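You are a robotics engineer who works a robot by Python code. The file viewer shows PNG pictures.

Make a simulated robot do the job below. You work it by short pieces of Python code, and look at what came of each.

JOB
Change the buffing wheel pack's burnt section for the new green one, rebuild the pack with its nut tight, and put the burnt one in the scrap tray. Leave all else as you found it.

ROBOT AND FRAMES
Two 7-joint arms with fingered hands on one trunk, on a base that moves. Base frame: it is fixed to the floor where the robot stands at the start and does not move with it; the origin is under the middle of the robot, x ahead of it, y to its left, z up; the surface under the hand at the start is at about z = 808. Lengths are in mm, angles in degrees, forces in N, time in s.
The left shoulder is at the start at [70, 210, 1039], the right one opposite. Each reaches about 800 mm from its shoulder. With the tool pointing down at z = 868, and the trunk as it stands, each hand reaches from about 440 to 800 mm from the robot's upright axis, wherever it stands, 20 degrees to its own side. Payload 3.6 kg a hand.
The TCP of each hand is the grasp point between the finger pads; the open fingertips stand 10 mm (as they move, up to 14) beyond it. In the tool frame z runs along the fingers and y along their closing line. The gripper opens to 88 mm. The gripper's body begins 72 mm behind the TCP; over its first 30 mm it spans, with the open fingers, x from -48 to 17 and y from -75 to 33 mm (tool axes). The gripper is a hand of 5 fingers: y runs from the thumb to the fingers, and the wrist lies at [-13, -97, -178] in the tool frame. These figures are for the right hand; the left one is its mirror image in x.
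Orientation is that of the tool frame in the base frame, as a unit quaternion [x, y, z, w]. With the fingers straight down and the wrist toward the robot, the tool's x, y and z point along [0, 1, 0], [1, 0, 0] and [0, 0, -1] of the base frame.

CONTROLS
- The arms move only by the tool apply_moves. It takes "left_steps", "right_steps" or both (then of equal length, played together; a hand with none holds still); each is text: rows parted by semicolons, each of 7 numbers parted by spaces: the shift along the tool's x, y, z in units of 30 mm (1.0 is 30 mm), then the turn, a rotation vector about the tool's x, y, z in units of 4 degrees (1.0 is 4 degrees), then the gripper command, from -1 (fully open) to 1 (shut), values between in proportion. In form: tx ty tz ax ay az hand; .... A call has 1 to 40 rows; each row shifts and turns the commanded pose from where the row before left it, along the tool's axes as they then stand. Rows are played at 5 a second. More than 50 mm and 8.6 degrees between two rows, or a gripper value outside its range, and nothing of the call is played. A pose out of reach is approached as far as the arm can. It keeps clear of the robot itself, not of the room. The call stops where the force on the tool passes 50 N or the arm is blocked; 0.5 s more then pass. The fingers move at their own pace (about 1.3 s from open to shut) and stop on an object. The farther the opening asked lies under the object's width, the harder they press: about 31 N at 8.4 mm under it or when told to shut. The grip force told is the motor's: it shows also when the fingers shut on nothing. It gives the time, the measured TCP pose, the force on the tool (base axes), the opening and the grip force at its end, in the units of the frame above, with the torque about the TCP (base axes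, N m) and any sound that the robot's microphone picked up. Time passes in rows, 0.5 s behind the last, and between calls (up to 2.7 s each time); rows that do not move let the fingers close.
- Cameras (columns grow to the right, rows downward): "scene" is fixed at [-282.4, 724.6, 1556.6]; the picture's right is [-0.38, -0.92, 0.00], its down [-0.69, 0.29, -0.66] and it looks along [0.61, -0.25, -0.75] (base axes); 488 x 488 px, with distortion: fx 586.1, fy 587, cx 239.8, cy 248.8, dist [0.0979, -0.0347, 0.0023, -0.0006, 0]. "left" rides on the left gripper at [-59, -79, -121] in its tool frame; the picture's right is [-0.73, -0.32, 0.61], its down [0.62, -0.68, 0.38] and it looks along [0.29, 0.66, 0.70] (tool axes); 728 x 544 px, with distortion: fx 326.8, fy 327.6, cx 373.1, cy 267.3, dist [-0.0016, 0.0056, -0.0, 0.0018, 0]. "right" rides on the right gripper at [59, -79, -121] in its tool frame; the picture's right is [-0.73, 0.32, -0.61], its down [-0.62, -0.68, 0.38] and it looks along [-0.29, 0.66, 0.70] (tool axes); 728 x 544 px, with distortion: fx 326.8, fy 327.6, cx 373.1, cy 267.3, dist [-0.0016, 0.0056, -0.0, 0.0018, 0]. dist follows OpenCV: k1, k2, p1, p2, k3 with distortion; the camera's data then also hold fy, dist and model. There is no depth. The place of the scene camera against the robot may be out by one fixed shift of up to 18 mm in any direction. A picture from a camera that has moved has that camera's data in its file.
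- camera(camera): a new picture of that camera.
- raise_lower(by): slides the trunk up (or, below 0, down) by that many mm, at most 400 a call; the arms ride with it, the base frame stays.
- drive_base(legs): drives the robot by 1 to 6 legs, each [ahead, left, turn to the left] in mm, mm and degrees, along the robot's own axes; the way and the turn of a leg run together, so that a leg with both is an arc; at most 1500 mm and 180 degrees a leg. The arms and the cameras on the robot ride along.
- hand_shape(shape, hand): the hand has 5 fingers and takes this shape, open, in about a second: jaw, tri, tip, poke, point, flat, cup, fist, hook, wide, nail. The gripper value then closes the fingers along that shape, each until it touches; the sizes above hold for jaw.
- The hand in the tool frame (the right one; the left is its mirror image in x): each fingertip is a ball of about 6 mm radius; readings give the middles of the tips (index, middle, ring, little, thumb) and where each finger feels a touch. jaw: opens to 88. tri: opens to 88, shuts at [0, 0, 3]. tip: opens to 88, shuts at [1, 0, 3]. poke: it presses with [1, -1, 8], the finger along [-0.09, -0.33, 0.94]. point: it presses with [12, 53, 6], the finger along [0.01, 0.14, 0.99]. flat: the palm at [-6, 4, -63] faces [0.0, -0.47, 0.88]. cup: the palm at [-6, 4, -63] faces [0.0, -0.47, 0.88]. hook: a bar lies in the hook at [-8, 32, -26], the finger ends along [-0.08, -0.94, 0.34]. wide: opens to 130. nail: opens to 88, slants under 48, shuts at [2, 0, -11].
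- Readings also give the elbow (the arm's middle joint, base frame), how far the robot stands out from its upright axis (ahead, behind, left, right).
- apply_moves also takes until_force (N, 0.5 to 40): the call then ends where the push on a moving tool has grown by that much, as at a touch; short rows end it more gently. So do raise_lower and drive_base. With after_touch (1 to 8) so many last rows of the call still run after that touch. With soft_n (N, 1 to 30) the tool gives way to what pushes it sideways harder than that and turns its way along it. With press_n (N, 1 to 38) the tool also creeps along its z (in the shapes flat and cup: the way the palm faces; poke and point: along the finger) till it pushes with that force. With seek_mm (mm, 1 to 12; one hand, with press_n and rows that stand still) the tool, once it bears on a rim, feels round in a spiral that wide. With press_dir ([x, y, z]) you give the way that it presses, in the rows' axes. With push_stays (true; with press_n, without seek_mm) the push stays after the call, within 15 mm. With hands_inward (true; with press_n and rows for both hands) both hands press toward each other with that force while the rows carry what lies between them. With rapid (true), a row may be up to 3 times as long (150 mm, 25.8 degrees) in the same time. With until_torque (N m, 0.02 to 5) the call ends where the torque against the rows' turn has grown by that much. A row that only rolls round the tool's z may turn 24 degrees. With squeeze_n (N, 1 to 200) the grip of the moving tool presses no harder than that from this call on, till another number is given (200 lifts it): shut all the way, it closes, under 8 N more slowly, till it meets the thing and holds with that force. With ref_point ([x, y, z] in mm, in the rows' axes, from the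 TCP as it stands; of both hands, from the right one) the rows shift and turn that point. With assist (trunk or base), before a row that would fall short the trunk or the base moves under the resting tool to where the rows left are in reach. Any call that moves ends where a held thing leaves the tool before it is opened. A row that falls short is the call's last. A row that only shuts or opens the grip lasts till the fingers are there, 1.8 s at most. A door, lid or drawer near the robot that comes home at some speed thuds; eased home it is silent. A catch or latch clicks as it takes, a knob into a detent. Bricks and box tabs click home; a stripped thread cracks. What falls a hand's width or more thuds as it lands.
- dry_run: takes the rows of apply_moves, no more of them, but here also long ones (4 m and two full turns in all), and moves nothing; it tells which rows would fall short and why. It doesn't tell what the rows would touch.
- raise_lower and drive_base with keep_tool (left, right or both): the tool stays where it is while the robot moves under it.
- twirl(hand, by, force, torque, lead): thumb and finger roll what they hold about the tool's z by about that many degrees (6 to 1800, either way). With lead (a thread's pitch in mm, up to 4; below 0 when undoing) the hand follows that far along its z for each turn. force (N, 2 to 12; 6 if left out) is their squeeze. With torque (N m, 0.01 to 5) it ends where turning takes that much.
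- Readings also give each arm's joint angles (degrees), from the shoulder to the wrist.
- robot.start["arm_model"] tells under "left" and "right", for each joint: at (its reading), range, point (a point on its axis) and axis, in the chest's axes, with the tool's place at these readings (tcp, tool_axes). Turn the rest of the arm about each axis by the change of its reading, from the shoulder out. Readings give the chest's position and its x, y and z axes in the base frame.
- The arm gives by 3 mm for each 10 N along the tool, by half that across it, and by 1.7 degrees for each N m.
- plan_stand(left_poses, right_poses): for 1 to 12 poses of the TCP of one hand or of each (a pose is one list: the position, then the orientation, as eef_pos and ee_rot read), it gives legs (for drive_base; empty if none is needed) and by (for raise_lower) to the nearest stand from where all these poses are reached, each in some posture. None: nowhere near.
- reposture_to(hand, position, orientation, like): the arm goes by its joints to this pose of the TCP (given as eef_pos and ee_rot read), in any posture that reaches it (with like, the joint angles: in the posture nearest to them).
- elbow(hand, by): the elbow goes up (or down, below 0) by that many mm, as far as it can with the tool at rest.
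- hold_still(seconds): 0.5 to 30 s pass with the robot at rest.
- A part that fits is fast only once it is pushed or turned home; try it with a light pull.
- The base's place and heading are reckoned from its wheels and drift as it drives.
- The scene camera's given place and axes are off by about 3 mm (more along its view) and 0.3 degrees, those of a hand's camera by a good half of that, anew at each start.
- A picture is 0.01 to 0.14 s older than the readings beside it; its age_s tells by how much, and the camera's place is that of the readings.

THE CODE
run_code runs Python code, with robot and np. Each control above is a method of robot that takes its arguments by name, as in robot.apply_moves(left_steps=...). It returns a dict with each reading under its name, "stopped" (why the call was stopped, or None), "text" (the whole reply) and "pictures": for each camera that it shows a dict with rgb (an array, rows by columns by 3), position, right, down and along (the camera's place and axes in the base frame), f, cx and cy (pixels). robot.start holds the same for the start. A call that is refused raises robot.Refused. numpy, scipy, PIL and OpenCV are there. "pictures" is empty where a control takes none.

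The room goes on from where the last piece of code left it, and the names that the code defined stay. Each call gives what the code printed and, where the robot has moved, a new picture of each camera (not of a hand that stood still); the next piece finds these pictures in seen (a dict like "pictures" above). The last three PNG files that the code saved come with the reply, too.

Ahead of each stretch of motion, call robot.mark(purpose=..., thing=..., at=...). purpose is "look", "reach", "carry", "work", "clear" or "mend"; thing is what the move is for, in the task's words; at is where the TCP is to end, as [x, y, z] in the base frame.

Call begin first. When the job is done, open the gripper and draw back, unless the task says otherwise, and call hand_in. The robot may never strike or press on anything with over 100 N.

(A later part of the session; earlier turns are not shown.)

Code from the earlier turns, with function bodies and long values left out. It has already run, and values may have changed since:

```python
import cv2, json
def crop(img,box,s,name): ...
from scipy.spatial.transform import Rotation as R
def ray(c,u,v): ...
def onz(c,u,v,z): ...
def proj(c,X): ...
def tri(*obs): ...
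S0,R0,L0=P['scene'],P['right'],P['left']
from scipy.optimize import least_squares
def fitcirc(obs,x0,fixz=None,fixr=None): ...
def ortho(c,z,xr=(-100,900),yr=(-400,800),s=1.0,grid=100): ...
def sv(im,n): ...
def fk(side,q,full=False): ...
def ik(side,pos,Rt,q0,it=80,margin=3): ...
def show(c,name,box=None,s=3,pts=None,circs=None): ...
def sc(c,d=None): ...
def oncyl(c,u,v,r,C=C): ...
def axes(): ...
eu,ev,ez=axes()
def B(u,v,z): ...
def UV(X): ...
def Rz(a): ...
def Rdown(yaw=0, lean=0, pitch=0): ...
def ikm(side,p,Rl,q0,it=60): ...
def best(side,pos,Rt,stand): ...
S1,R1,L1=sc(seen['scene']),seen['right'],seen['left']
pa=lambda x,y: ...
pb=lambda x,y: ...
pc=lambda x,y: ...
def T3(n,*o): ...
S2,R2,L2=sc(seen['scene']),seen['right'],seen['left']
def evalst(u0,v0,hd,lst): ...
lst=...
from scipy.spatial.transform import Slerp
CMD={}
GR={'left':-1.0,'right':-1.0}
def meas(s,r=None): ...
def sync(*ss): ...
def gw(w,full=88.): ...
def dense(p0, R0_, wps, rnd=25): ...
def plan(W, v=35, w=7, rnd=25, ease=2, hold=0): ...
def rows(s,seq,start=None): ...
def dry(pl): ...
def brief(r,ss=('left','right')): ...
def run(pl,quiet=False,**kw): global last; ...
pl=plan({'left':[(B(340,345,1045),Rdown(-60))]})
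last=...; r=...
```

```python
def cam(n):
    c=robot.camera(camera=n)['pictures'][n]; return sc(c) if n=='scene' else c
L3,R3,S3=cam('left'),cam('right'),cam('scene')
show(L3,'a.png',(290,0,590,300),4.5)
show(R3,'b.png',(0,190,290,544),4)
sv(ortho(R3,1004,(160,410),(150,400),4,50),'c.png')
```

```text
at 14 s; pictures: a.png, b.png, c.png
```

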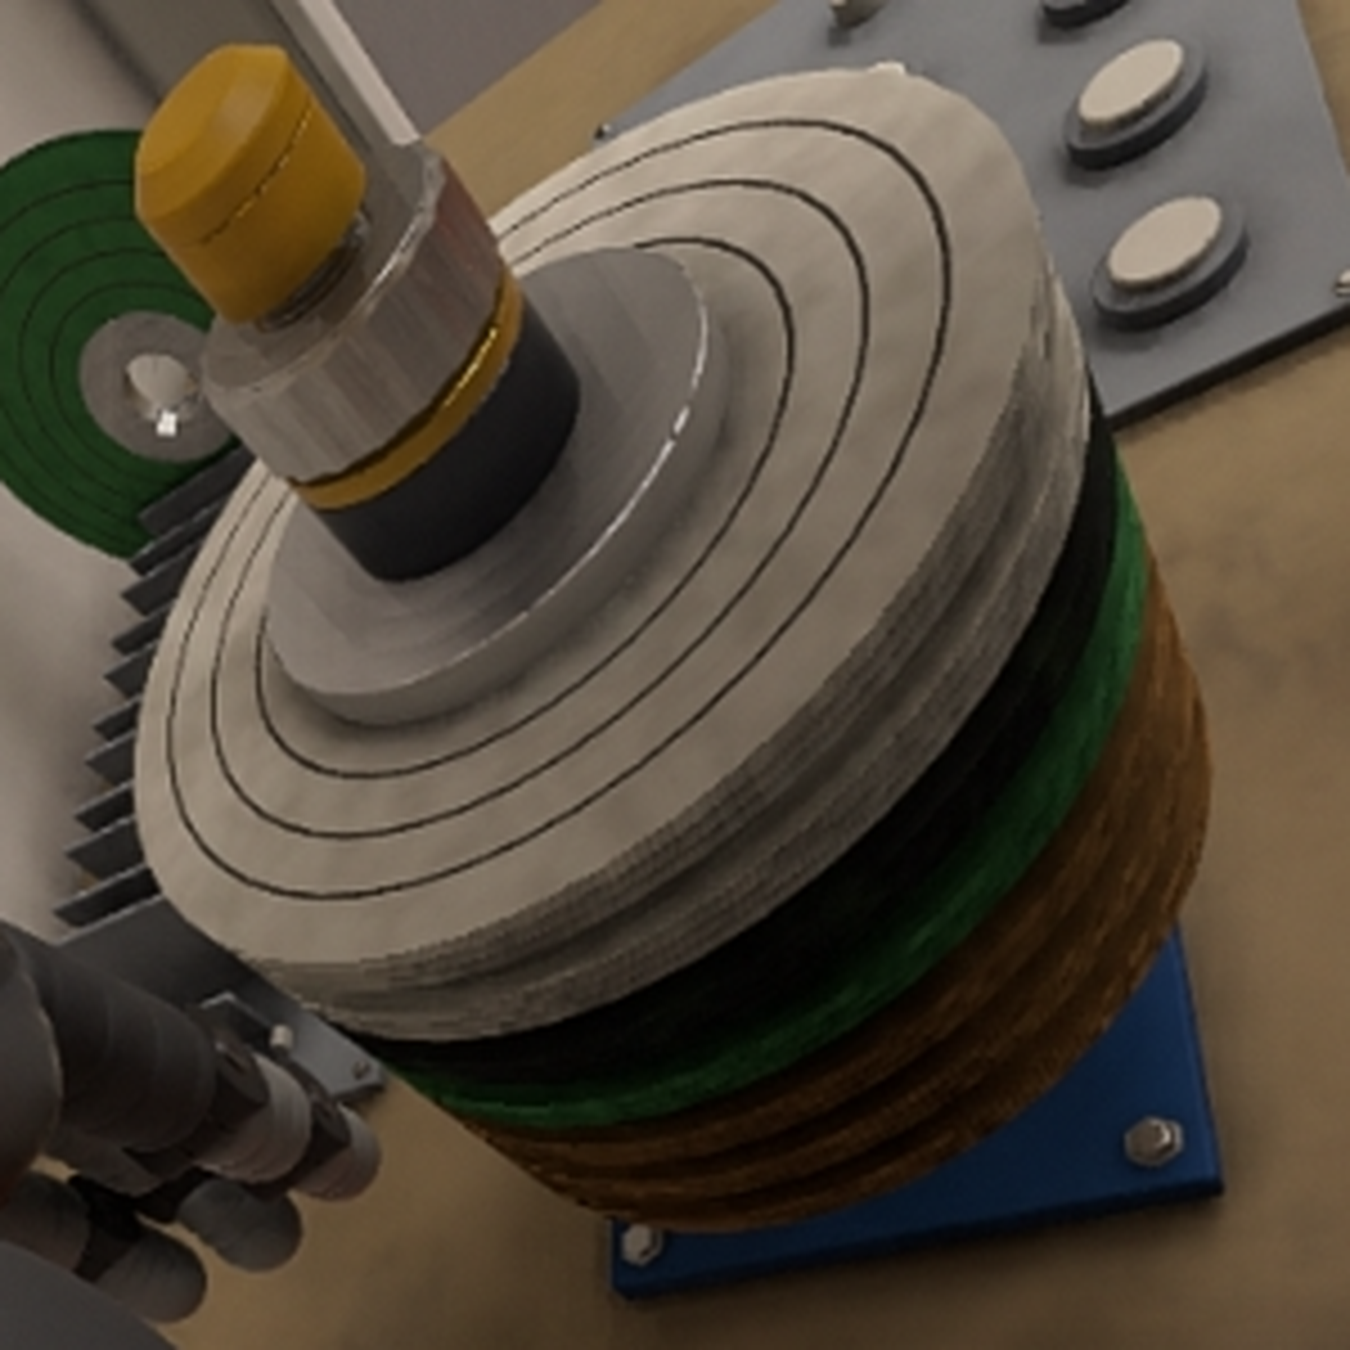

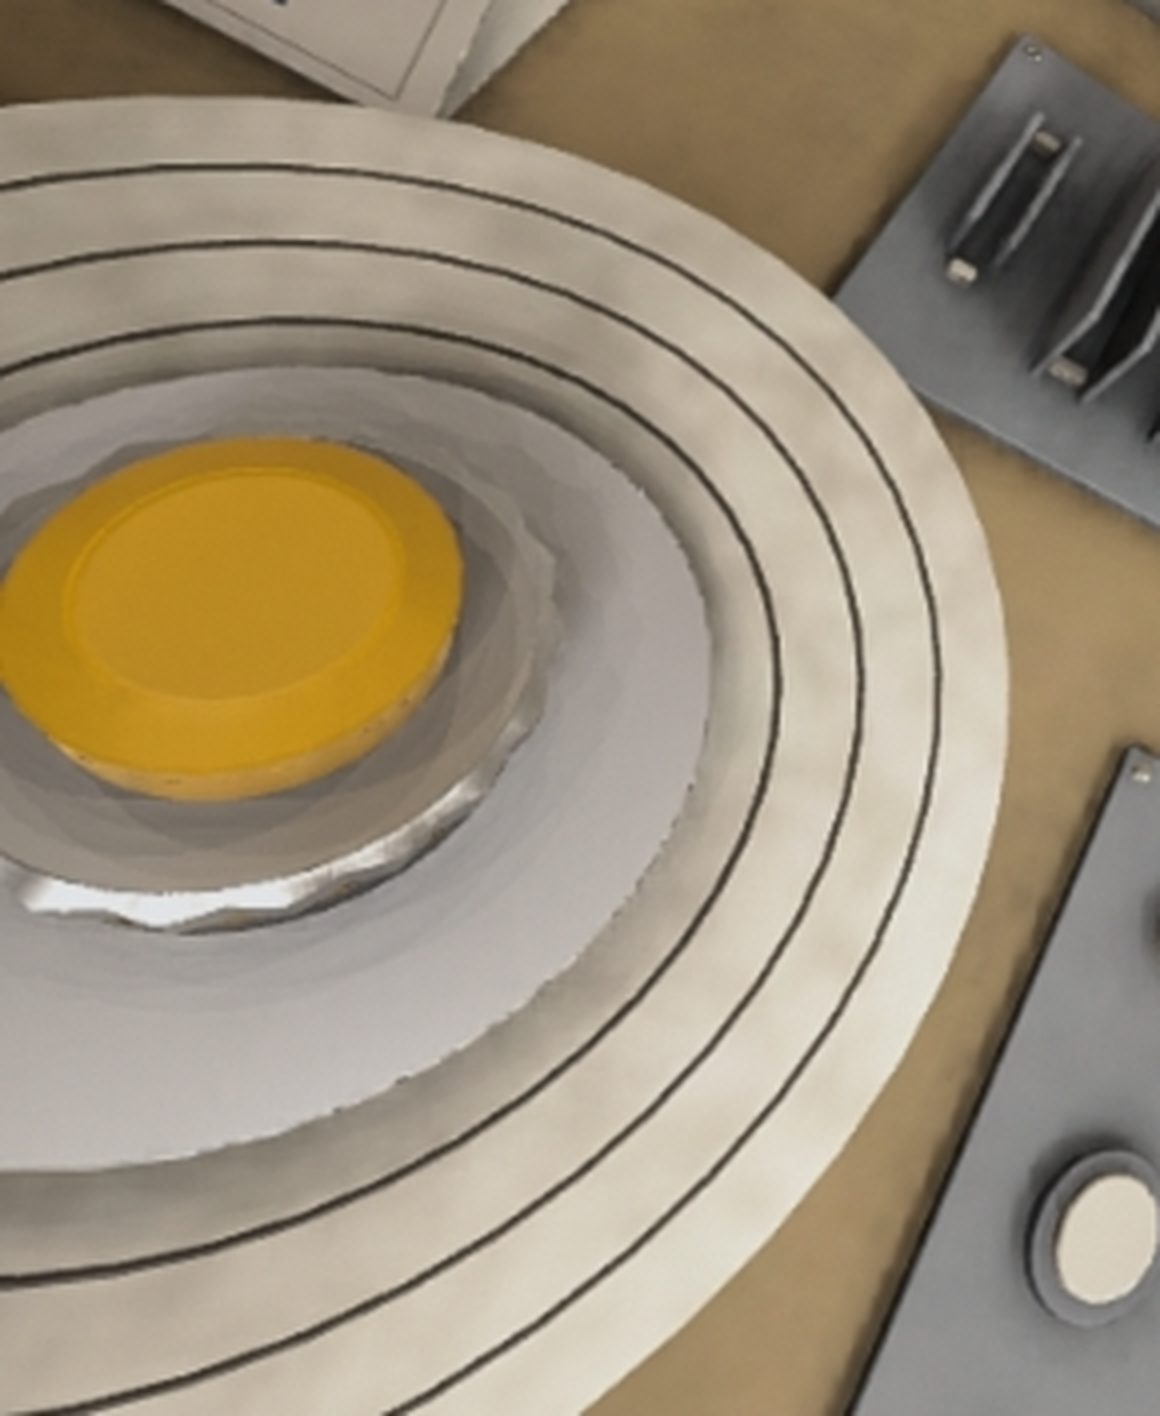

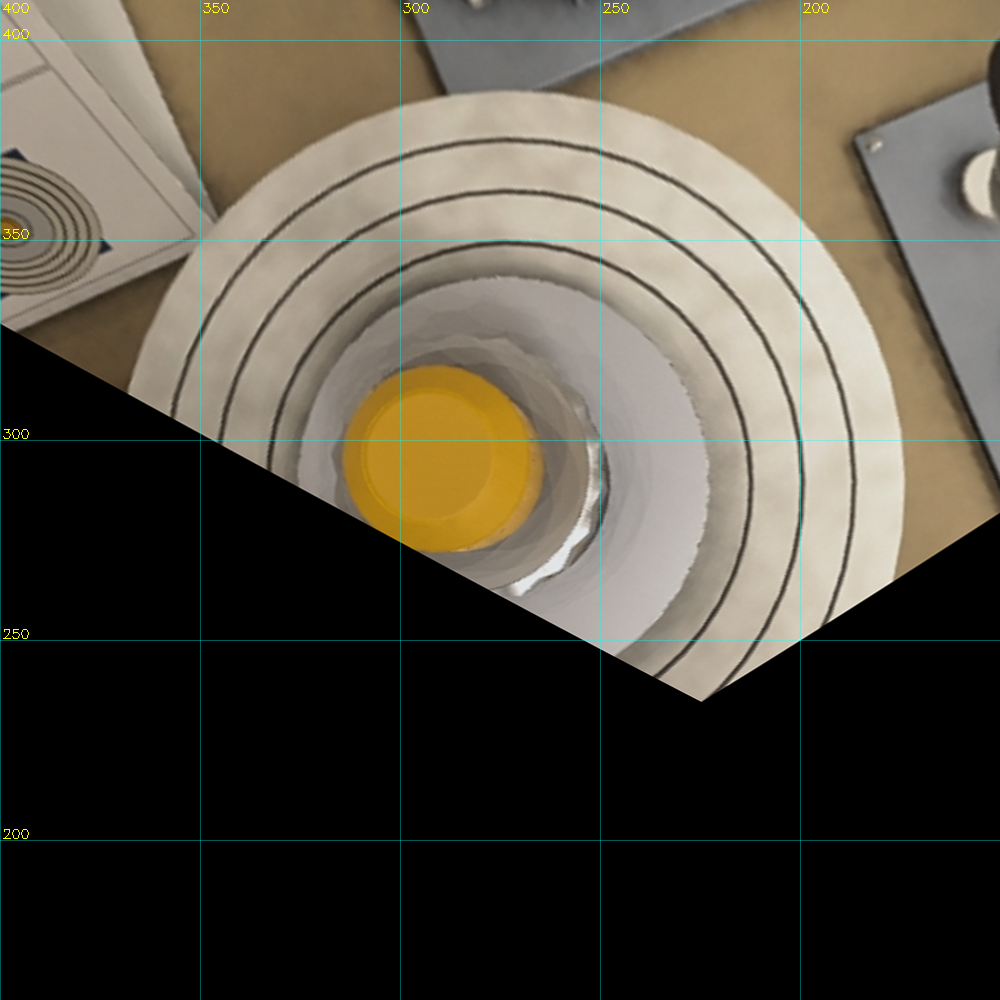

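```python
from scipy.ndimage import map_coordinates, gaussian_filter1d
def samp(c,X,ch=None):
    uv=proj(c,X.reshape(-1,3)); g=c['rgb'].astype(float); g=g.mean(2) if ch is None else g[...,ch]
    ok=(uv[:,0]>2)&(uv[:,0]<g.shape[1]-3)&(uv[:,1]>2)&(uv[:,1]<g.shape[0]-3)&((X.reshape(-1,3)-c['position'])@c['along']>15)
    val=map_coordinates(g,[uv[:,1],uv[:,0]],order=1,mode='nearest'); val[~ok]=np.nan
    return val.reshape(X.shape[:-1]),uv.reshape(X.shape[:-1]+(2,))
def stitch(c,ctr,radii=(61.5,74.5,87.3),win=4,A=None,minc=.12):
    A=np.eye(3) if A is None else A; out=[]
    for k,r0 in enumerate(radii):
        th=np.radians(np.arange(0,360,4)); rr=r0+np.arange(-win,win+.01,.15)
        X=np.array(ctr)+np.stack([np.outer(np.cos(th),rr),np.outer(np.sin(th),rr),np.zeros((len(th),len(rr)))],-1)@A.T
        val,uv=samp(c,X)
        for i in range(len(th)):
            if np.isnan(val[i]).any(): continue
            s=gaussian_filter1d(val[i],1.5); j=s.argmin()
            if j<6 or j>len(s)-7: continue
            a,b=s[:j].max(),s[j:].max()
            if (min(a,b)-s[j])/max(a,b)>minc and abs(a-b)/max(a,b)<.25: out.append((k,*uv[i,j]))
    return np.array(out)
def rays(c,uv):
    K=np.array([[c['f'],0,c['cx']],[0,c['fy'],c['cy']],[0,0,1]])
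    p=cv2.undistortPoints(np.array(uv,float).reshape(-1,1,2),K,np.array(c['dist'],float))[:,0]
    return p[:,:1]*c['right']+p[:,1:]*c['down']+c['along']
def fitst(cs,ctr,radii=(61.5,74.5,87.3),freer=False,tilt=False,win=4,A0=None,minc=.12):
    A0=np.eye(3) if A0 is None else A0; p=np.r_[ctr,0,0,radii].astype(float)
    Af=lambda p:A0@R.from_rotvec(np.radians([p[3],p[4],0])).as_matrix()
    for w_ in (win,3,2.5):
        obs=[(c,stitch(c,p[:3],p[5:],w_,Af(p),minc)) for c in cs]; obs=[(c,o[:,0].astype(int),rays(c,o[:,1:])) for c,o in obs if len(o)]
        def res(p):
            o=[]; n=Af(p)[:,2]
            for c,k,d in obs:
                X=c['position']+d*(((p[:3]-c['position'])@n)/(d@n))[:,None]
                o.append(np.linalg.norm(X-p[:3],axis=1)-p[5:][k])
            return np.r_[np.concatenate(o),(1e-3 if tilt else 100)*p[3:5],(1e-3 if freer else 100)*(p[5:]-radii)]
        s=least_squares(res,p,loss='cauchy',f_scale=.4) if (tilt and freer) else least_squares(res,p,loss='soft_l1',f_scale=.3); p=s.x
    return p,np.median(np.abs(s.fun)),[len(k) for c,k,d in obs],Af(p)
p,e,n,_=fitst([L3,R3],[287,274,1004],freer=True); print(UV(p[:3]),p[3:].round(2).tolist(),e,n)
RAD=tuple(p[5:]); 
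for c in (L3,R3,L1,L0,L2,R2):
    q,e,n,A=fitst([c],p[:3],RAD,tilt=True); print(UV(q[:3]),q[3:5],round(e,2),n)
C=p[:2].copy(); ZW=p[2]
def side(c,ctr,z0,z1,half=110,s=6,name='a.png'):
    d=np.r_[np.array(ctr[:2])-c['position'][:2],0]; d/=np.linalg.norm(d); t=np.cross(d,ez)
    a=np.arange(-half,half,1/s); zz=np.arange(z1,z0,-1/s); X=np.r_[ctr[:2],0]+a[None,:,None]*t+zz[:,None,None]*ez
    uv=proj(c,X.reshape(-1,3)).reshape(len(zz),len(a),2).astype(np.float32)
    im=cv2.remap(np.ascontiguousarray(c['rgb']),uv[...,0],uv[...,1],cv2.INTER_CUBIC)
    im=(255*(im/255.)**.7).astype(np.uint8)
    for z in range(int(np.ceil(z0/10))*10,int(z1),10):
        y=int((z1-z)*s); cv2.line(im,(0,y),(20,y),(255,255,0),1); cv2.putText(im,str(z),(22,y+4),0,.45,(255,255,0),1)
        for x in range(-int(half)//10*10,int(half),10): cv2.circle(im,(int((x+half)*s),y),1,(0,255,255) if x else (255,0,0),-1)
    sv(im,name)
side(L3,C,985,1105,60,10)
def cyl(c,ctr,r,z0,z1,name,s=8,span=40):
    d=c['position'][:2]-np.array(ctr[:2]); a0=np.arctan2(d[1],d[0]); a=a0+np.arange(-span,span,1/s)/r; zz=np.arange(z1,z0,-1/s)
    X=np.stack(np.broadcast_arrays(ctr[0]+r*np.cos(a)[None],ctr[1]+r*np.sin(a)[None],zz[:,None]),-1)
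    uv=proj(c,X.reshape(-1,3)).reshape(len(zz),len(a),2).astype(np.float32)
    im=cv2.remap(np.ascontiguousarray(c['rgb']),uv[...,0],uv[...,1],cv2.INTER_CUBIC); im=(255*(im/255.)**.55).astype(np.uint8)
    for z in range(int(np.ceil(z0/5))*5,int(z1),5):
        y=int((z1-z)*s); cv2.line(im,(0,y),(20,y),(255,255,0),1); cv2.putText(im,str(z),(22,y+4),0,.45,(255,255,0),1)
    sv(im,name)
cyl(L3,C,100,880,1015,'b.png'); cyl(L3,C,25,1000,1075,'c.png',12,30)
```

```text
[ 371.6  138.5 1003.7] [0.0, -0.0, 60.92, 73.92, 86.93] 0.21361983977967114 [215, 154]
[ 371.3  138.6 1003.8] [ 0.1 -0. ] 0.09 [215]
[ 372.8  138.5 1001.5] [-0.  -0.1] 0.07 [156]
[ 371.8  139.  1004.1] [0.2 0.1] 0.07 [153]
[ 372.3  139.6 1003.7] [0.1 0.1] 0.06 [116]
[ 371.5  139.6 1003.6] [0.3 0.1] 0.07 [115]
[ 374.   138.8 1003.2] [-0.1 -0. ] 0.06 [151]
at 14 s; pictures: a.png, b.png, c.png
```

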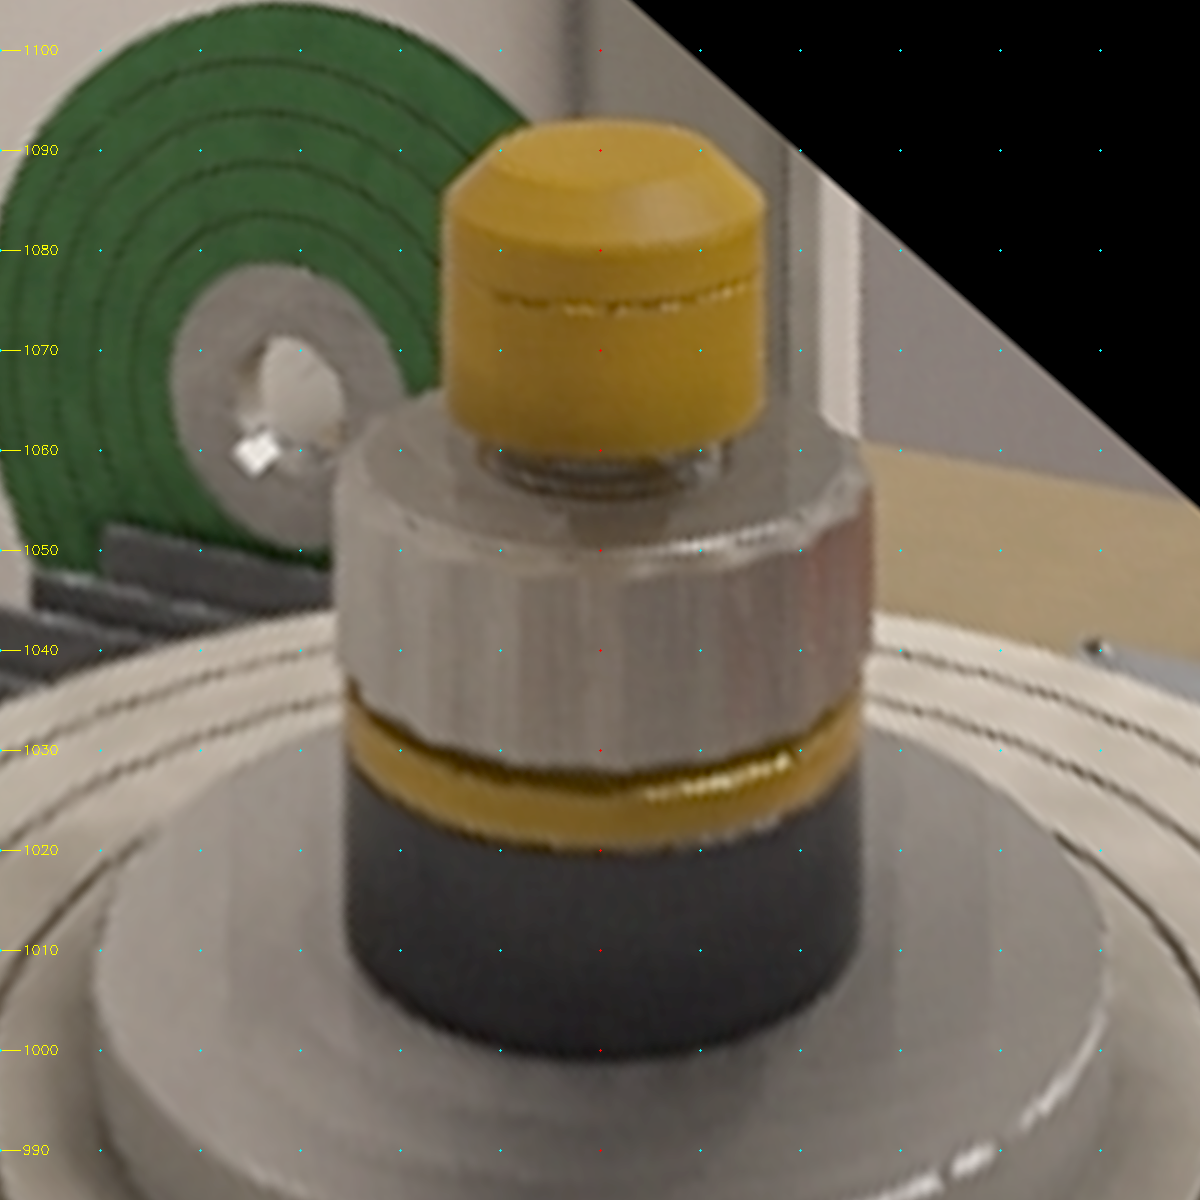

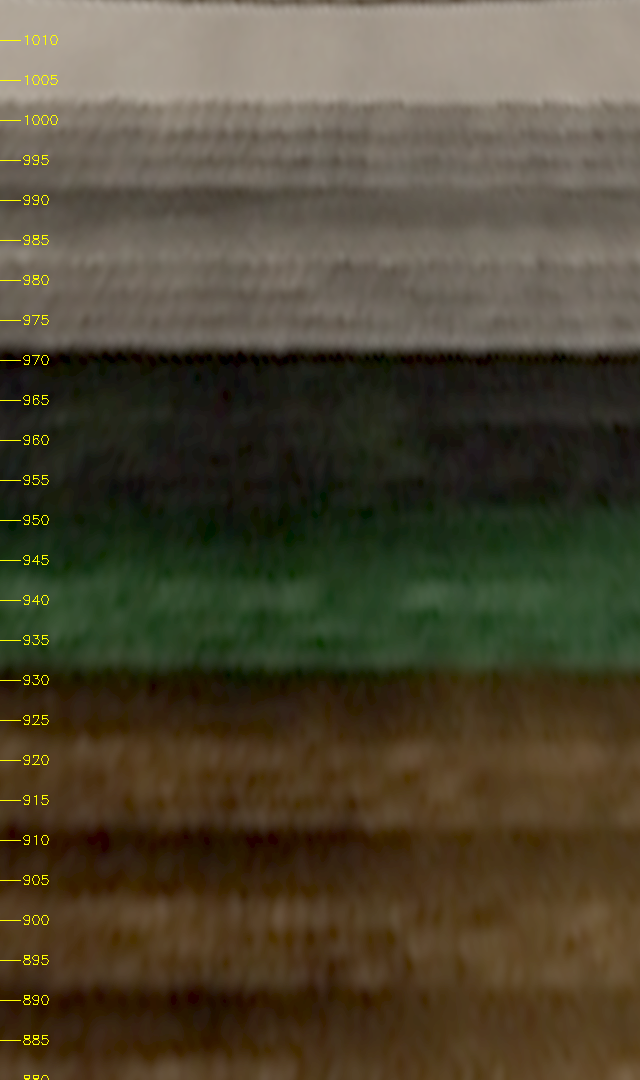

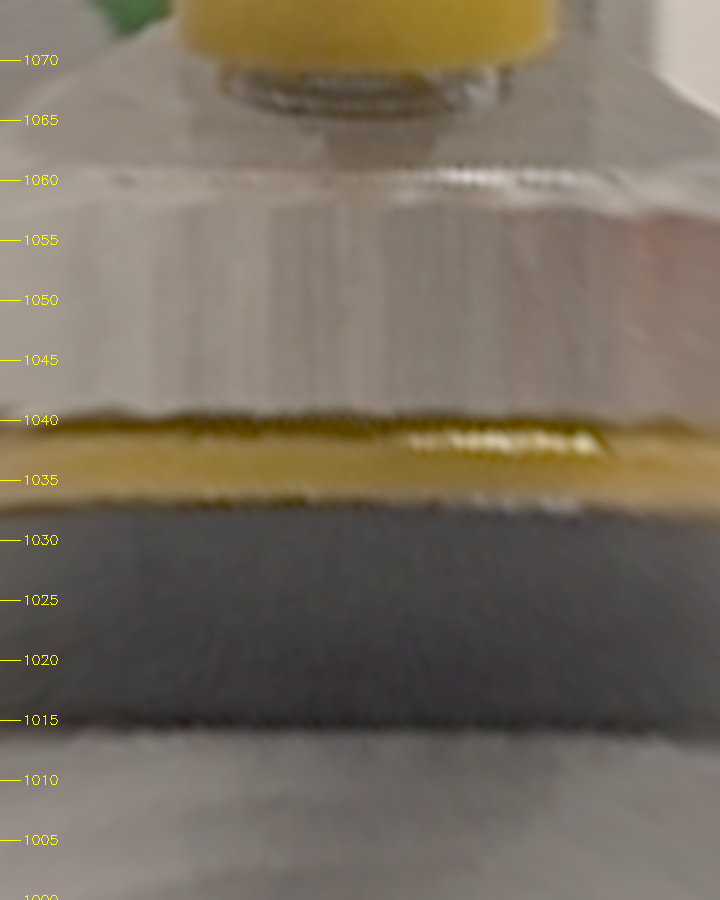

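```python
sync()
CU,CV=372.2,138.6
robot.mark(purpose="reach",thing="yellow cap",at=B(CU,CV,1077).round().tolist())
r=robot.hand_shape(shape='tri',hand='right'); last=r; print(r['right_fingertips'],r['right_grip_width'])
pl=plan({'right':[(B(CU,CV,1118),Rdown(15),gw(62)),(B(CU,CV,1077),Rdown(15),gw(56),18)]},v=30,rnd=15)
d=dry(pl)
```

```text
[[7.2, 48.2, 1.6], [-7.0, 50.0, 2.6], [-20.5, -5.5, -43.4], [-30.0, -7.9, -47.0], [0.0, -50.6, 0.9]] 86.4
{'right': 8} every row is in reach
right fingertips at the last pose, as now bent (base frame): [[323.0, 307.0, 1075.0], [332.0, 296.0, 1074.0], [297.0, 251.0, 1121.0], [301.0, 243.0, 1125.0], [249.0, 240.0, 1076.0]]
at 14 s; pictures: scene
```

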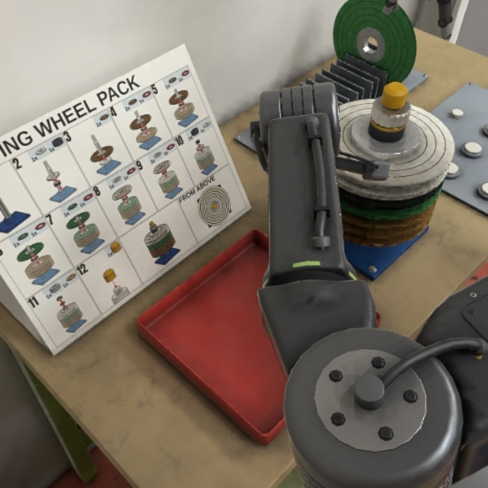

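```python
def grip(s,g,n=1,**kw):
    return run({s:[(CMD[s][0],CMD[s][1],g)]*n},**kw)
r=run(pl)
if not r['stopped']:
    r=grip('right',1.0,squeeze_n=15); print(r['right_fingertips'])
```

```text
right uvz [ 371.1  136.6 1076.5] err [-1.1 -2.  -0.5] [-0.2 -0.1 -0.1] F [-0.7 -0.6  0.3] T [-0.02, -0.04, 0.03] w 57.5 gf 0.1 q [114.1, 20.4, -117.0, 121.8, -120.6, 62.6, -81.9] elb [ 264.6 -166.6 1381.5]
t 17.3 chest [ -78.9  127.4 1270.9] stopped None ["right joints allow a turn about the tool's z of: [100.0, -40.0]", 'stops so far: 1']
right uvz [ 371.4  136.4 1076.3] err [-0.8 -2.2 -0.7] [-0.2 -0.1 -0.1] F [ 1.2 -0.5 -1.3] T [-0.01, -0.06, 0.0] w 24.8 gf 14.9 q [114.1, 20.4, -117.1, 121.8, -120.7, 62.7, -81.8] elb [ 264.6 -166.6 1381.5]
t 19.7 chest [ -78.2  128.1 1270.7] stopped None ['left_mean force: [-0.05, 0.05, 0.05]', 'right_mean force: [0.78, 0.27, -0.08]', 'right_touch: [[6.9, 15.9, 3.1], [-6.3, 16.8, 3.4], -, -, [0.1, -14.3, 1.5]]', "right joints allow a turn about the tool's z of: [100.0, -40.0]", 'stops so far: 1']
[[7.8, 18.8, 2.7], [-6.7, 18.7, 2.7], [-21.3, -5.5, -50.7], [-29.8, -5.8, -56.0], [1.1, -17.8, 2.2]]
at 20 s; pictures: scene, right
```

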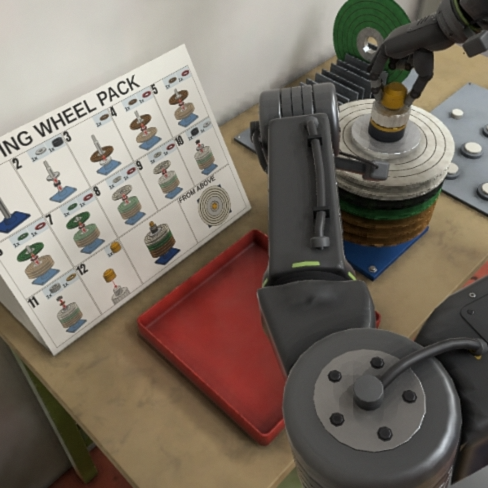

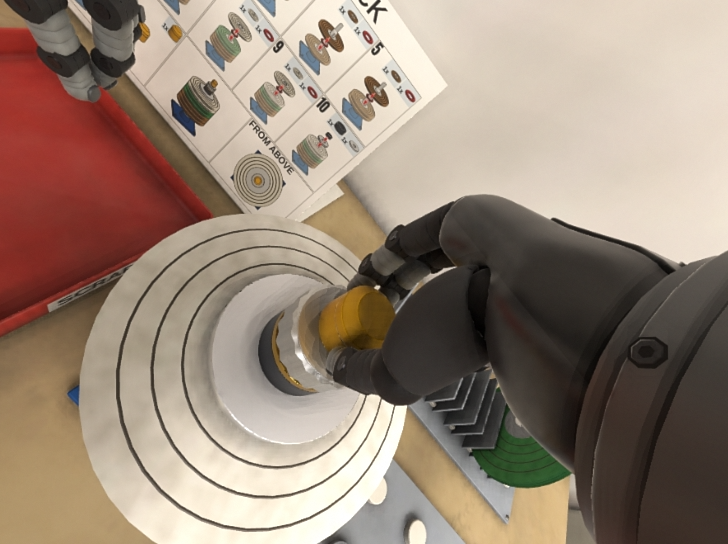

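```python
sync('right'); CAP0=CMD['right']; R4=seen['right']
q,e,n,A=fitst([R4],[*C,1003],RAD,tilt=True); print(UV(q[:3]),q[3:5],e,n)
robot.mark(purpose="carry",thing="yellow cap",at=B(351,-335,830).round().tolist())
pl=plan({'right':[(CAP0[0]+[0,0,34],CAP0[1])]},v=5,ease=1)
r=run(pl,until_force=8)
L4=cam('left'); side(L4,C,1030,1130,50,10)
```

```text
[ 374.   137.8 1002.9] [ 0.  -0.1] 0.07007975500764019 [211]
right uvz [ 370.3  136.1 1111.2] err [-1.1 -0.3  0.9] [-0.1  0.1 -0. ] F [ 1.  -0.7  0.4] T [-0.03, -0.02, 0.01] w 23.5 gf 14.7 q [118.0, 21.7, -114.0, 121.8, -114.2, 63.5, -85.8] elb [ 256.1 -172.1 1397.5]
t 21.8 chest [ -78.7  128.  1270.7] stopped None ['right_touch: [[6.6, 15.5, 4.5], [-5.9, 15.9, 3.7], -, -, [-0.1, -15.5, 1.8]]', "right joints allow a turn about the tool's z of: [90.0, -50.0]", 'heard: pop', 'stops so far: 1']
at 22 s; pictures: scene, right, a.png
```

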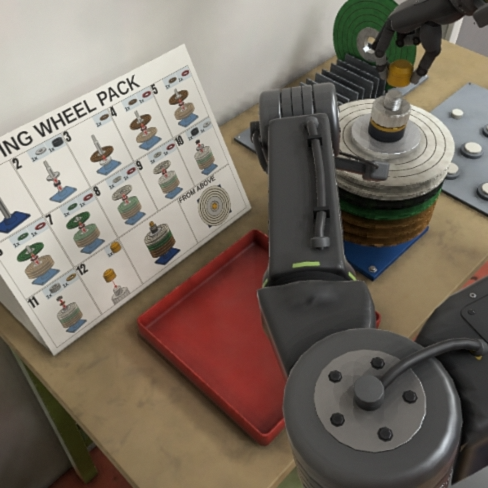

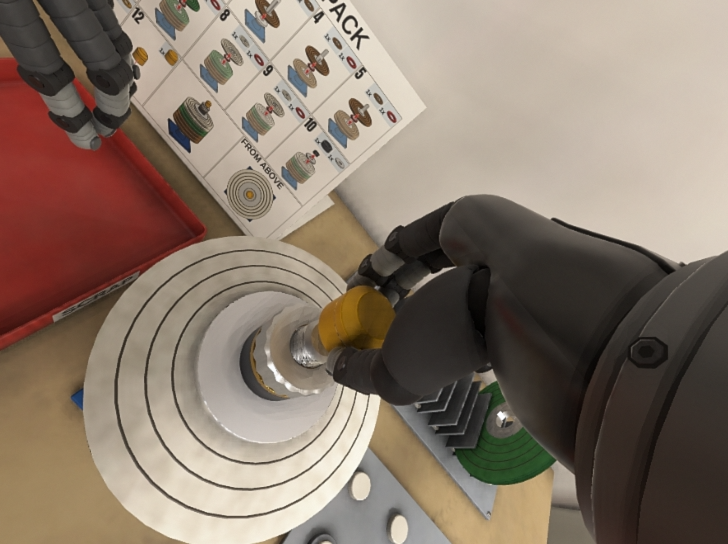

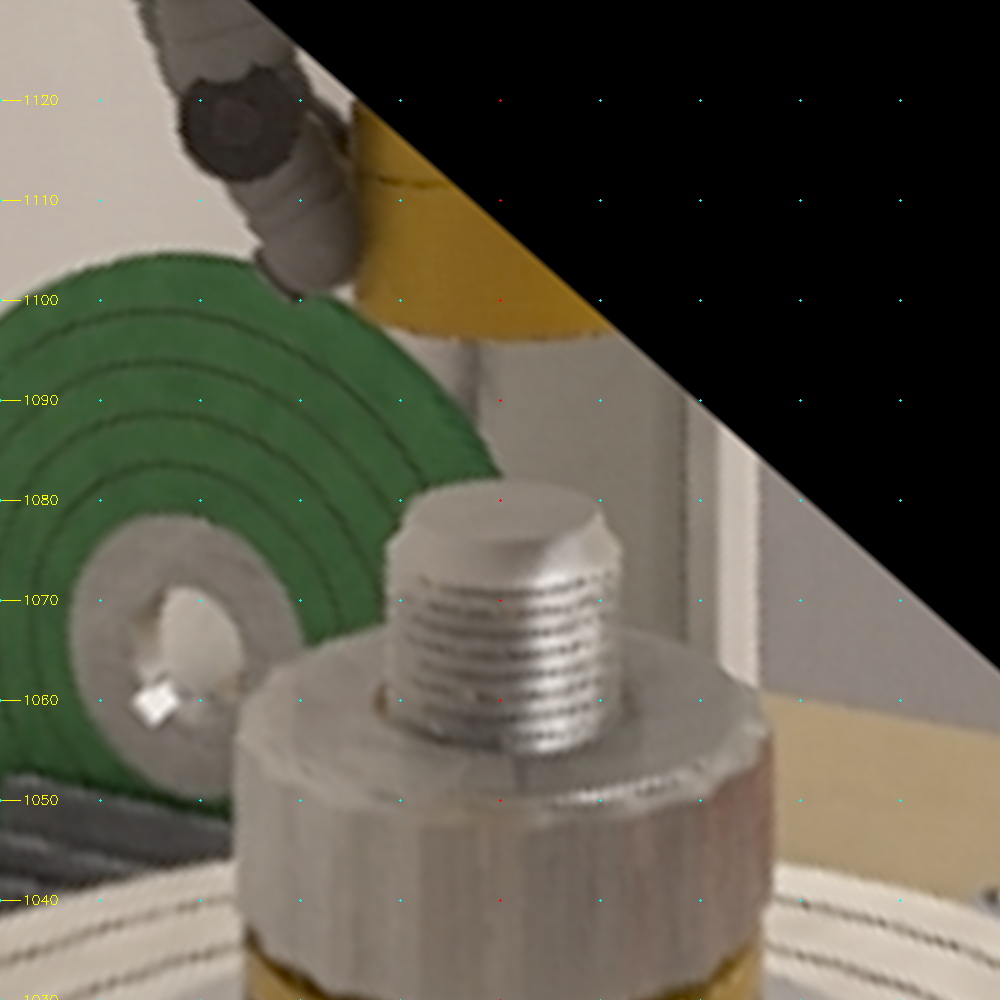

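```python
from scipy import ndimage as ndi
def blob(c,X,rad=16,thr=None):
    # outline of a bright peg top near X
    th=np.radians(np.arange(0,360,10)); rr=np.arange(0,rad+6,.2)
    Q=np.array(X)+np.stack([np.outer(np.cos(th),rr),np.outer(np.sin(th),rr),np.zeros((len(th),len(rr)))],-1)
    val,uv=samp(c,Q,0); out=[]
    for i in range(len(th)):
        if np.isnan(val[i]).any(): continue
        g=np.gradient(gaussian_filter1d(val[i],3)); k=np.where(g<0.6*g.min())[0]
        j=k[0]
        while j+1<len(g) and g[j+1]<g[j]: j+=1
        out.append(uv[i,j])
    return np.array(out)
def fitblob(cs,X,rad,fixz=None):
    X=np.array(X,float)
    for it in range(2):
        obs=[(c,rays(c,blob(c,X,rad))) for c in cs]
        def res(p):
            z=p[2] if fixz is None else fixz
            return np.r_[np.concatenate([np.linalg.norm((c['position']+d*((z-c['position'][2])/d[:,2])[:,None])[:,:2]-p[:2],axis=1)-p[3] for c,d in obs]),1e-3*(p[2]-X[2])]
        s=least_squares(res,np.r_[X,rad],loss='soft_l1',f_scale=.3); X=s.x[:3]
        if fixz is not None: X[2]=fixz
    return np.r_[UV(X),s.x[3],np.median(np.abs(s.fun))]
for n,X,rad,cs in [('S1',B(433,-253,818),11,[R1,R3,S3]),('S2',B(351,-335,818),11,[R0,R1]),('P2',B(433,-171,818),15,[R0,R1,S3]),('C1',B(351,-90,820),15,[R1,R3,L3]),('C2',B(351,-171,820),15,[R1,R3,L3])]:
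    print(n,fitblob(cs,X,rad),[fitblob([c],X,rad,fixz=819) for c in cs])
show(R3,'a.png',(220,370,470,544),5); show(R0,'b.png',(330,460,500,544),7)
```

```text
S1 [ 432.  -251.2  818.6   10.7    0.9] [array([ 434.5, -251.4,  819. ,   10.9,    0.1]), array([ 431.4, -250.2,  819. ,   10.8,    0.2]), array([ 430.2, -252. ,  819. ,   10.7,    0.4])]
S2 [ 351.7 -333.7  820.    11.     0.4] [array([ 350.7, -334.8,  819. ,   11.1,    0.1]), array([ 352.1, -334.3,  819. ,   11.1,    0.1])]
P2 [ 434.6 -171.6  812.4   15.4    0.5] [array([ 432.9, -169.6,  819. ,   15. ,    0.1]), array([ 434.2, -170. ,  819. ,   15. ,    0. ]), array([ 429.7, -169.6,  819. ,    8.9,    1.8])]
C1 [349.6 -89.7 815.4  14.8   1.1] [array([351.3, -89.1, 819. ,  15.1,   0.1]), array([348.4, -88.7, 819. ,  15.1,   0.1]), array([347.7, -84.8, 819. ,  13.5,   1.7])]
C2 [ 350.1 -170.7  819.6   14.9    1.2] [array([ 351.4, -171. ,  819. ,   15. ,    0.1]), array([ 348.7, -170.8,  819. ,   15.2,    0.1]), array([ 343.7, -183.3,  819. ,   12.5,    1.7])]
at 22 s; pictures: a.png, b.png
```

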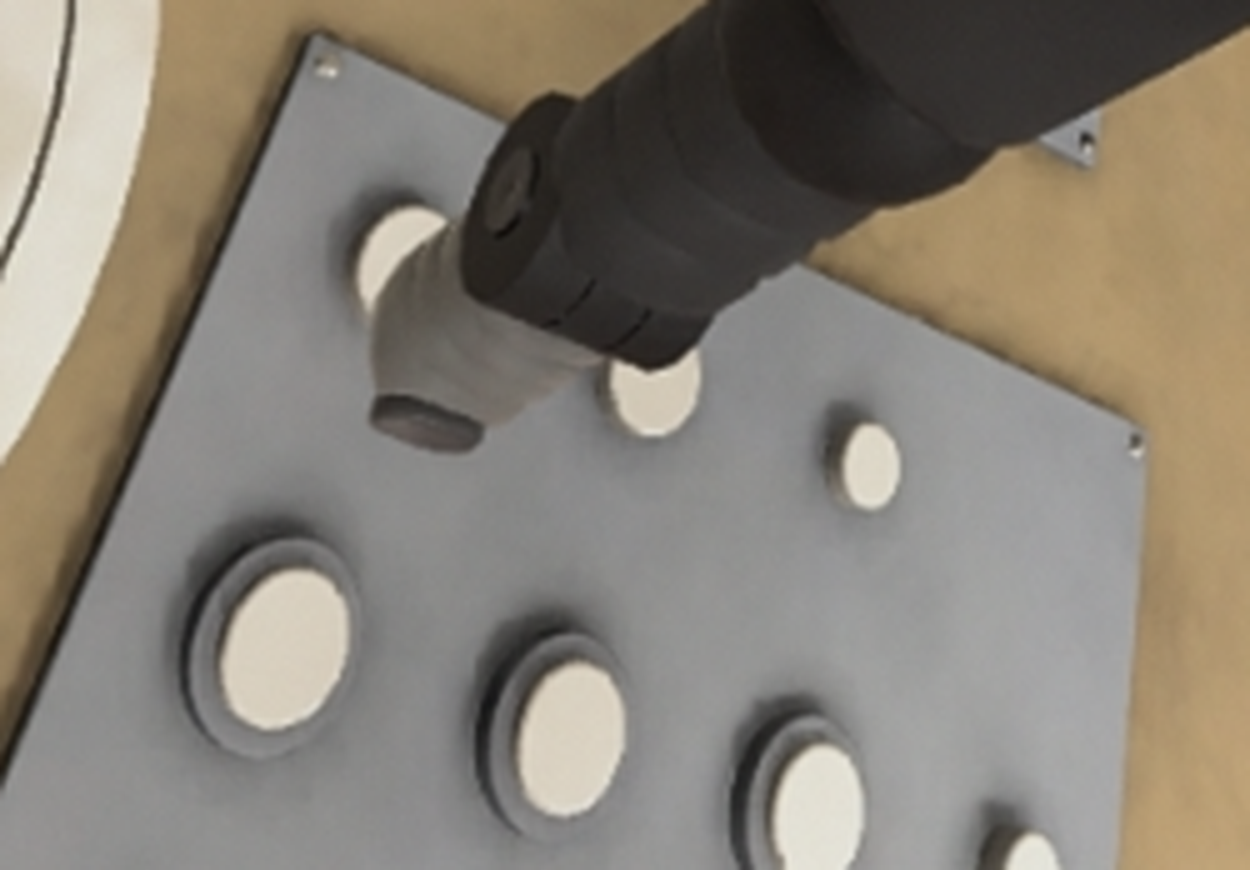

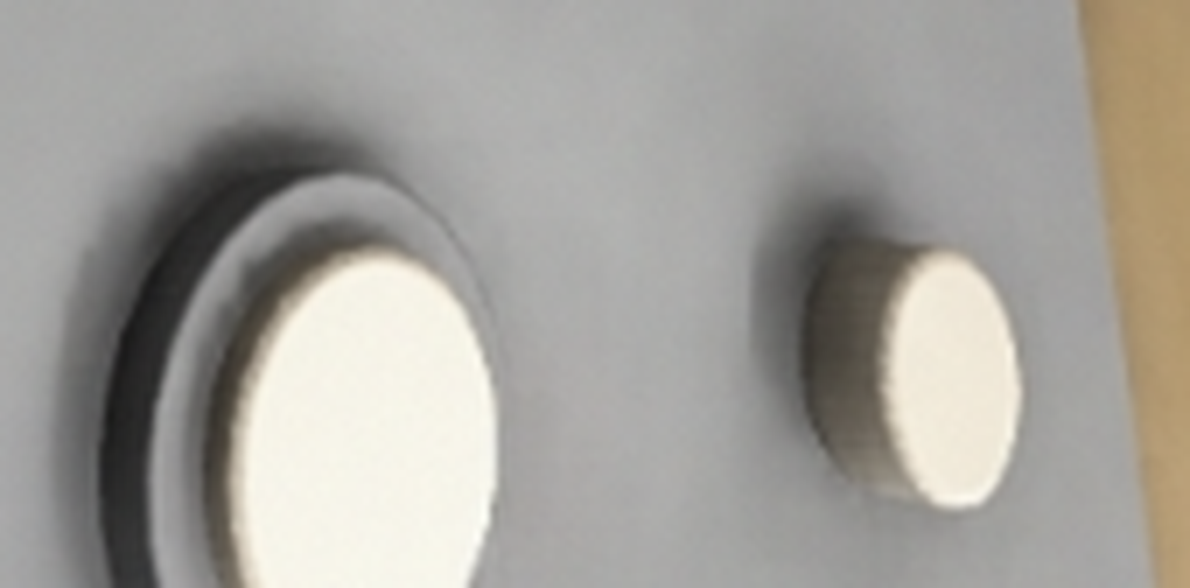

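```python
sync('right')
pl=plan({'right':[(B(368,70,1108),Rdown(15)),(B(351,-290,900),Rdown(5)),(B(350,-334.5,855),Rdown(5),None,25)]},v=42,rnd=40)
d=dry(pl)
if 'every row' in d['text']: r=run(pl)
```

```text
{'right': 17} every row is in reach
right fingertips at the last pose, as now bent (base frame): [[468.0, -152.0, 849.0], [475.0, -165.0, 850.0], [460.0, -189.0, 907.0], [465.0, -198.0, 911.0], [438.0, -176.0, 851.0]]
right uvz [ 353.4 -334.4  854. ] err [ 3.4  0.1 -1. ] [ 0.3 -0.4  0.3] F [ 0.1 -0.2  0.1] T [-0.03, -0.04, 0.02] w 24.0 gf 15.2 q [84.1, 82.0, -129.6, 95.1, -136.0, 10.2, -132.0] elb [  51.2 -386.1 1239.8]
t 26.4 chest [ -80.   126.2 1267.5] stopped None ['right_touch: [[6.1, 16.4, 2.2], [-6.4, 16.1, 3.5], -, -, [-0.3, -15.4, 1.6]]', "right joints allow a turn about the tool's z of: [0.0, 0.0]", 'stops so far: 1']
at 26 s; pictures: scene, right
```

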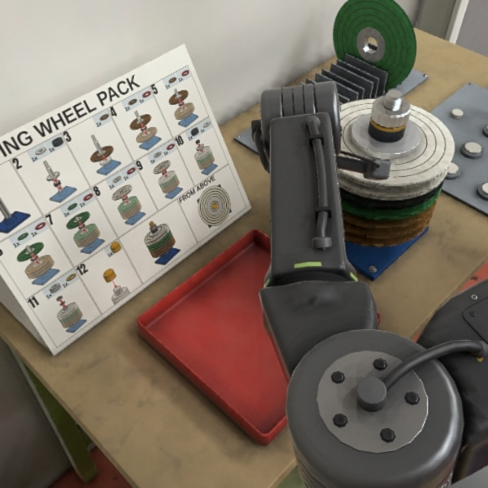

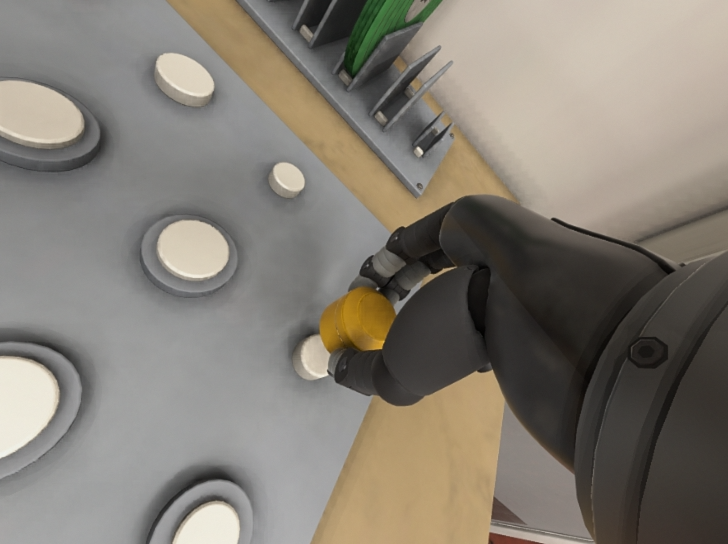

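```python
sync('right'); R5=seen['right']
for n,X,rad in [('S1',B(432,-251,819),11),('C3',B(350,-252,819),15),('P2',B(432,-170,819),15),('C2',B(350,-171,819),15)]:
    print(n,fitblob([R5],X,rad,fixz=819),fitblob([R5,R3] if n in('S1','C2') else [R5,R1],X,rad))
p,M=CMD['right']; cc=p+M@[0,.5,0]
show(R5,'a.png',(280,275,410,400),9,circs=[(*B(350,-334.5,0)[:2],819,11),(*B(350,-334.5,0)[:2],809,11),(cc[0],cc[1],cc[2]-11.5,16),(cc[0],cc[1],cc[2]+8.5,16)])
```

```text
S1 [ 429.8 -252.5  819.    11.     0.1] [ 431.9 -252.1  816.8   11.     0.2]
C3 [ 349.2 -252.4  819.    15.4    0. ] [ 350.9 -252.8  817.1   15.3    0.7]
P2 [ 429.6 -171.6  819.    15.2    0.1] [ 433.8 -169.9  815.6   15.4    0.7]
C2 [ 349.  -169.8  819.    15.5    0.1] [ 348.7 -170.4  819.6   15.3    0.1]
at 26 s; pictures: a.png
```

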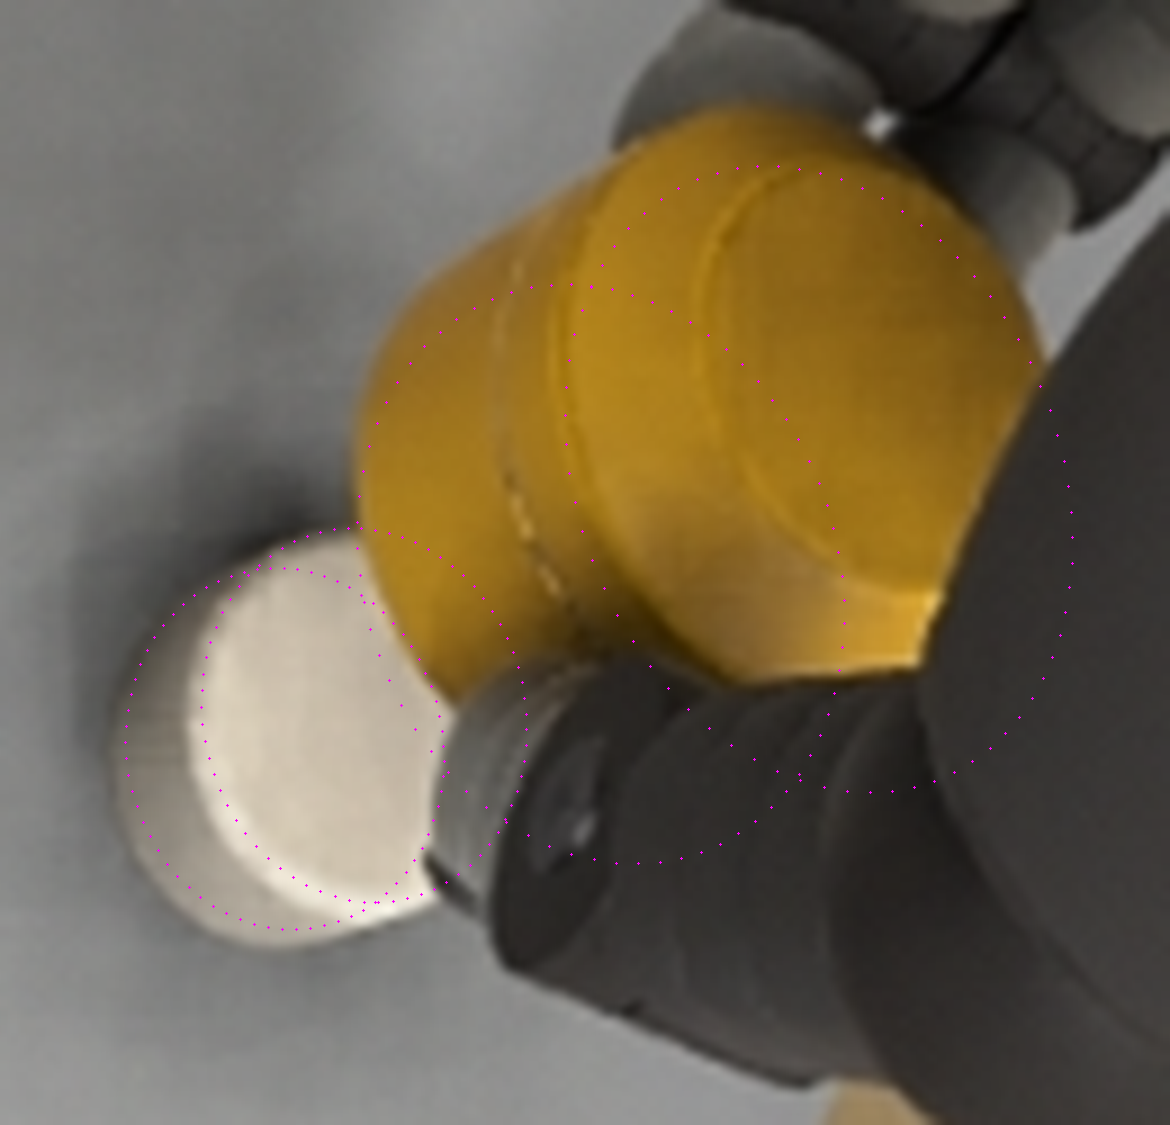

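```python
f=lambda L,x0,y0,s:[(x0+(x+.5)/s-.5,y0+(y+.5)/s-.5) for x,y in L]
top=f([(695,330),(710,240),(790,168),(720,460),(800,545),(900,590)],280,275,9)
sh=f([(560,330),(580,245),(580,520),(650,625),(720,678),(555,420)],280,275,9)
bot=f([(357,480),(375,350),(365,550),(400,630),(445,692)],280,275,9)
pg=f([(190,710),(215,610),(290,552),(205,800),(270,885),(370,920),(430,908)],280,275,9)
z=CMD['right'][0][2]
for n,pts,zz,rr in (('top',top,z+13.5,11),('sh',sh,z+8.5,16),('bot',bot,z-11.5,16),('peg',pg,818,11)):
    a,e=fitcirc([(R5,pts)],[*CMD['right'][0][:2],zz,rr],fixz=zz); b,_=fitcirc([(R5,pts)],[*CMD['right'][0][:2],zz,rr],fixz=zz,fixr=rr);print(n,UV([*a[:2],zz]),a[3].round(1),e,UV([*b[:2],zz]))
print(UV(CMD['right'][0]))
```

```text
top [ 356.1 -331.5  867.5] 10.8 [-0.2  0.   0.   0.3 -0.2  0. ] [ 356.3 -331.7  867.5]
sh [ 354.2 -331.2  862.5] 14.3 [-0.3  0.2  0.1  0.1 -0.1 -0. ] [ 355.8 -332.5  862.5]
bot [ 356.9 -331.8  842.5] 15.7 [-0.1  0.   0.1 -0.  -0. ] [ 357.2 -332.   842.5]
peg [ 349.5 -334.9  818. ] 11.3 [-0.   0.2 -0.2  0.  -0.1 -0.1  0.1] [ 349.2 -334.7  818. ]
[ 353.4 -334.4  854. ]
at 26 s; pictures: none, as the robot has not moved
```

```python
p,M=CMD['right']; t=p+B(-7.0,-2.7,0)
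pl=plan({'right':[(np.r_[t[:2],838],M,None,8),(np.r_[t[:2],816],M,None,3)]},ease=1,rnd=3)
r=run(pl,until_force=3)
```

```text
right uvz [ 346.4 -336.1  828.1] err [-0.   1.  12.1] [-0.  0. -0.] F [ 1.7 -0.3 -0.3] T [-0.02, -0.04, 0.01] w 23.3 gf 15.2 q [69.2, 80.5, -118.1, 91.9, -151.0, 7.7, -118.1] elb [  53.1 -377.5 1226.4]
t 28.7 chest [ -79.7  126.2 1267.5] stopped stopped in row 8 (right hand): the force on the tool changed by as much as was asked; the commanded pose now lies on the row's line, as far along as the tool got ['right_touch: [[6.1, 15.8, 4.0], [-6.8, 15.8, 2.6], -, -, [0.5, -14.5, 3.3]]', "right joints allow a turn about the tool's z of: [190.0, 0.0]", 'stops so far: 1', "stopped in row 8 (right hand): the force on the tool changed by as much as was asked; the commanded pose now lies on the row's line, as far along as the tool got"]
at 29 s; pictures: scene, right
```

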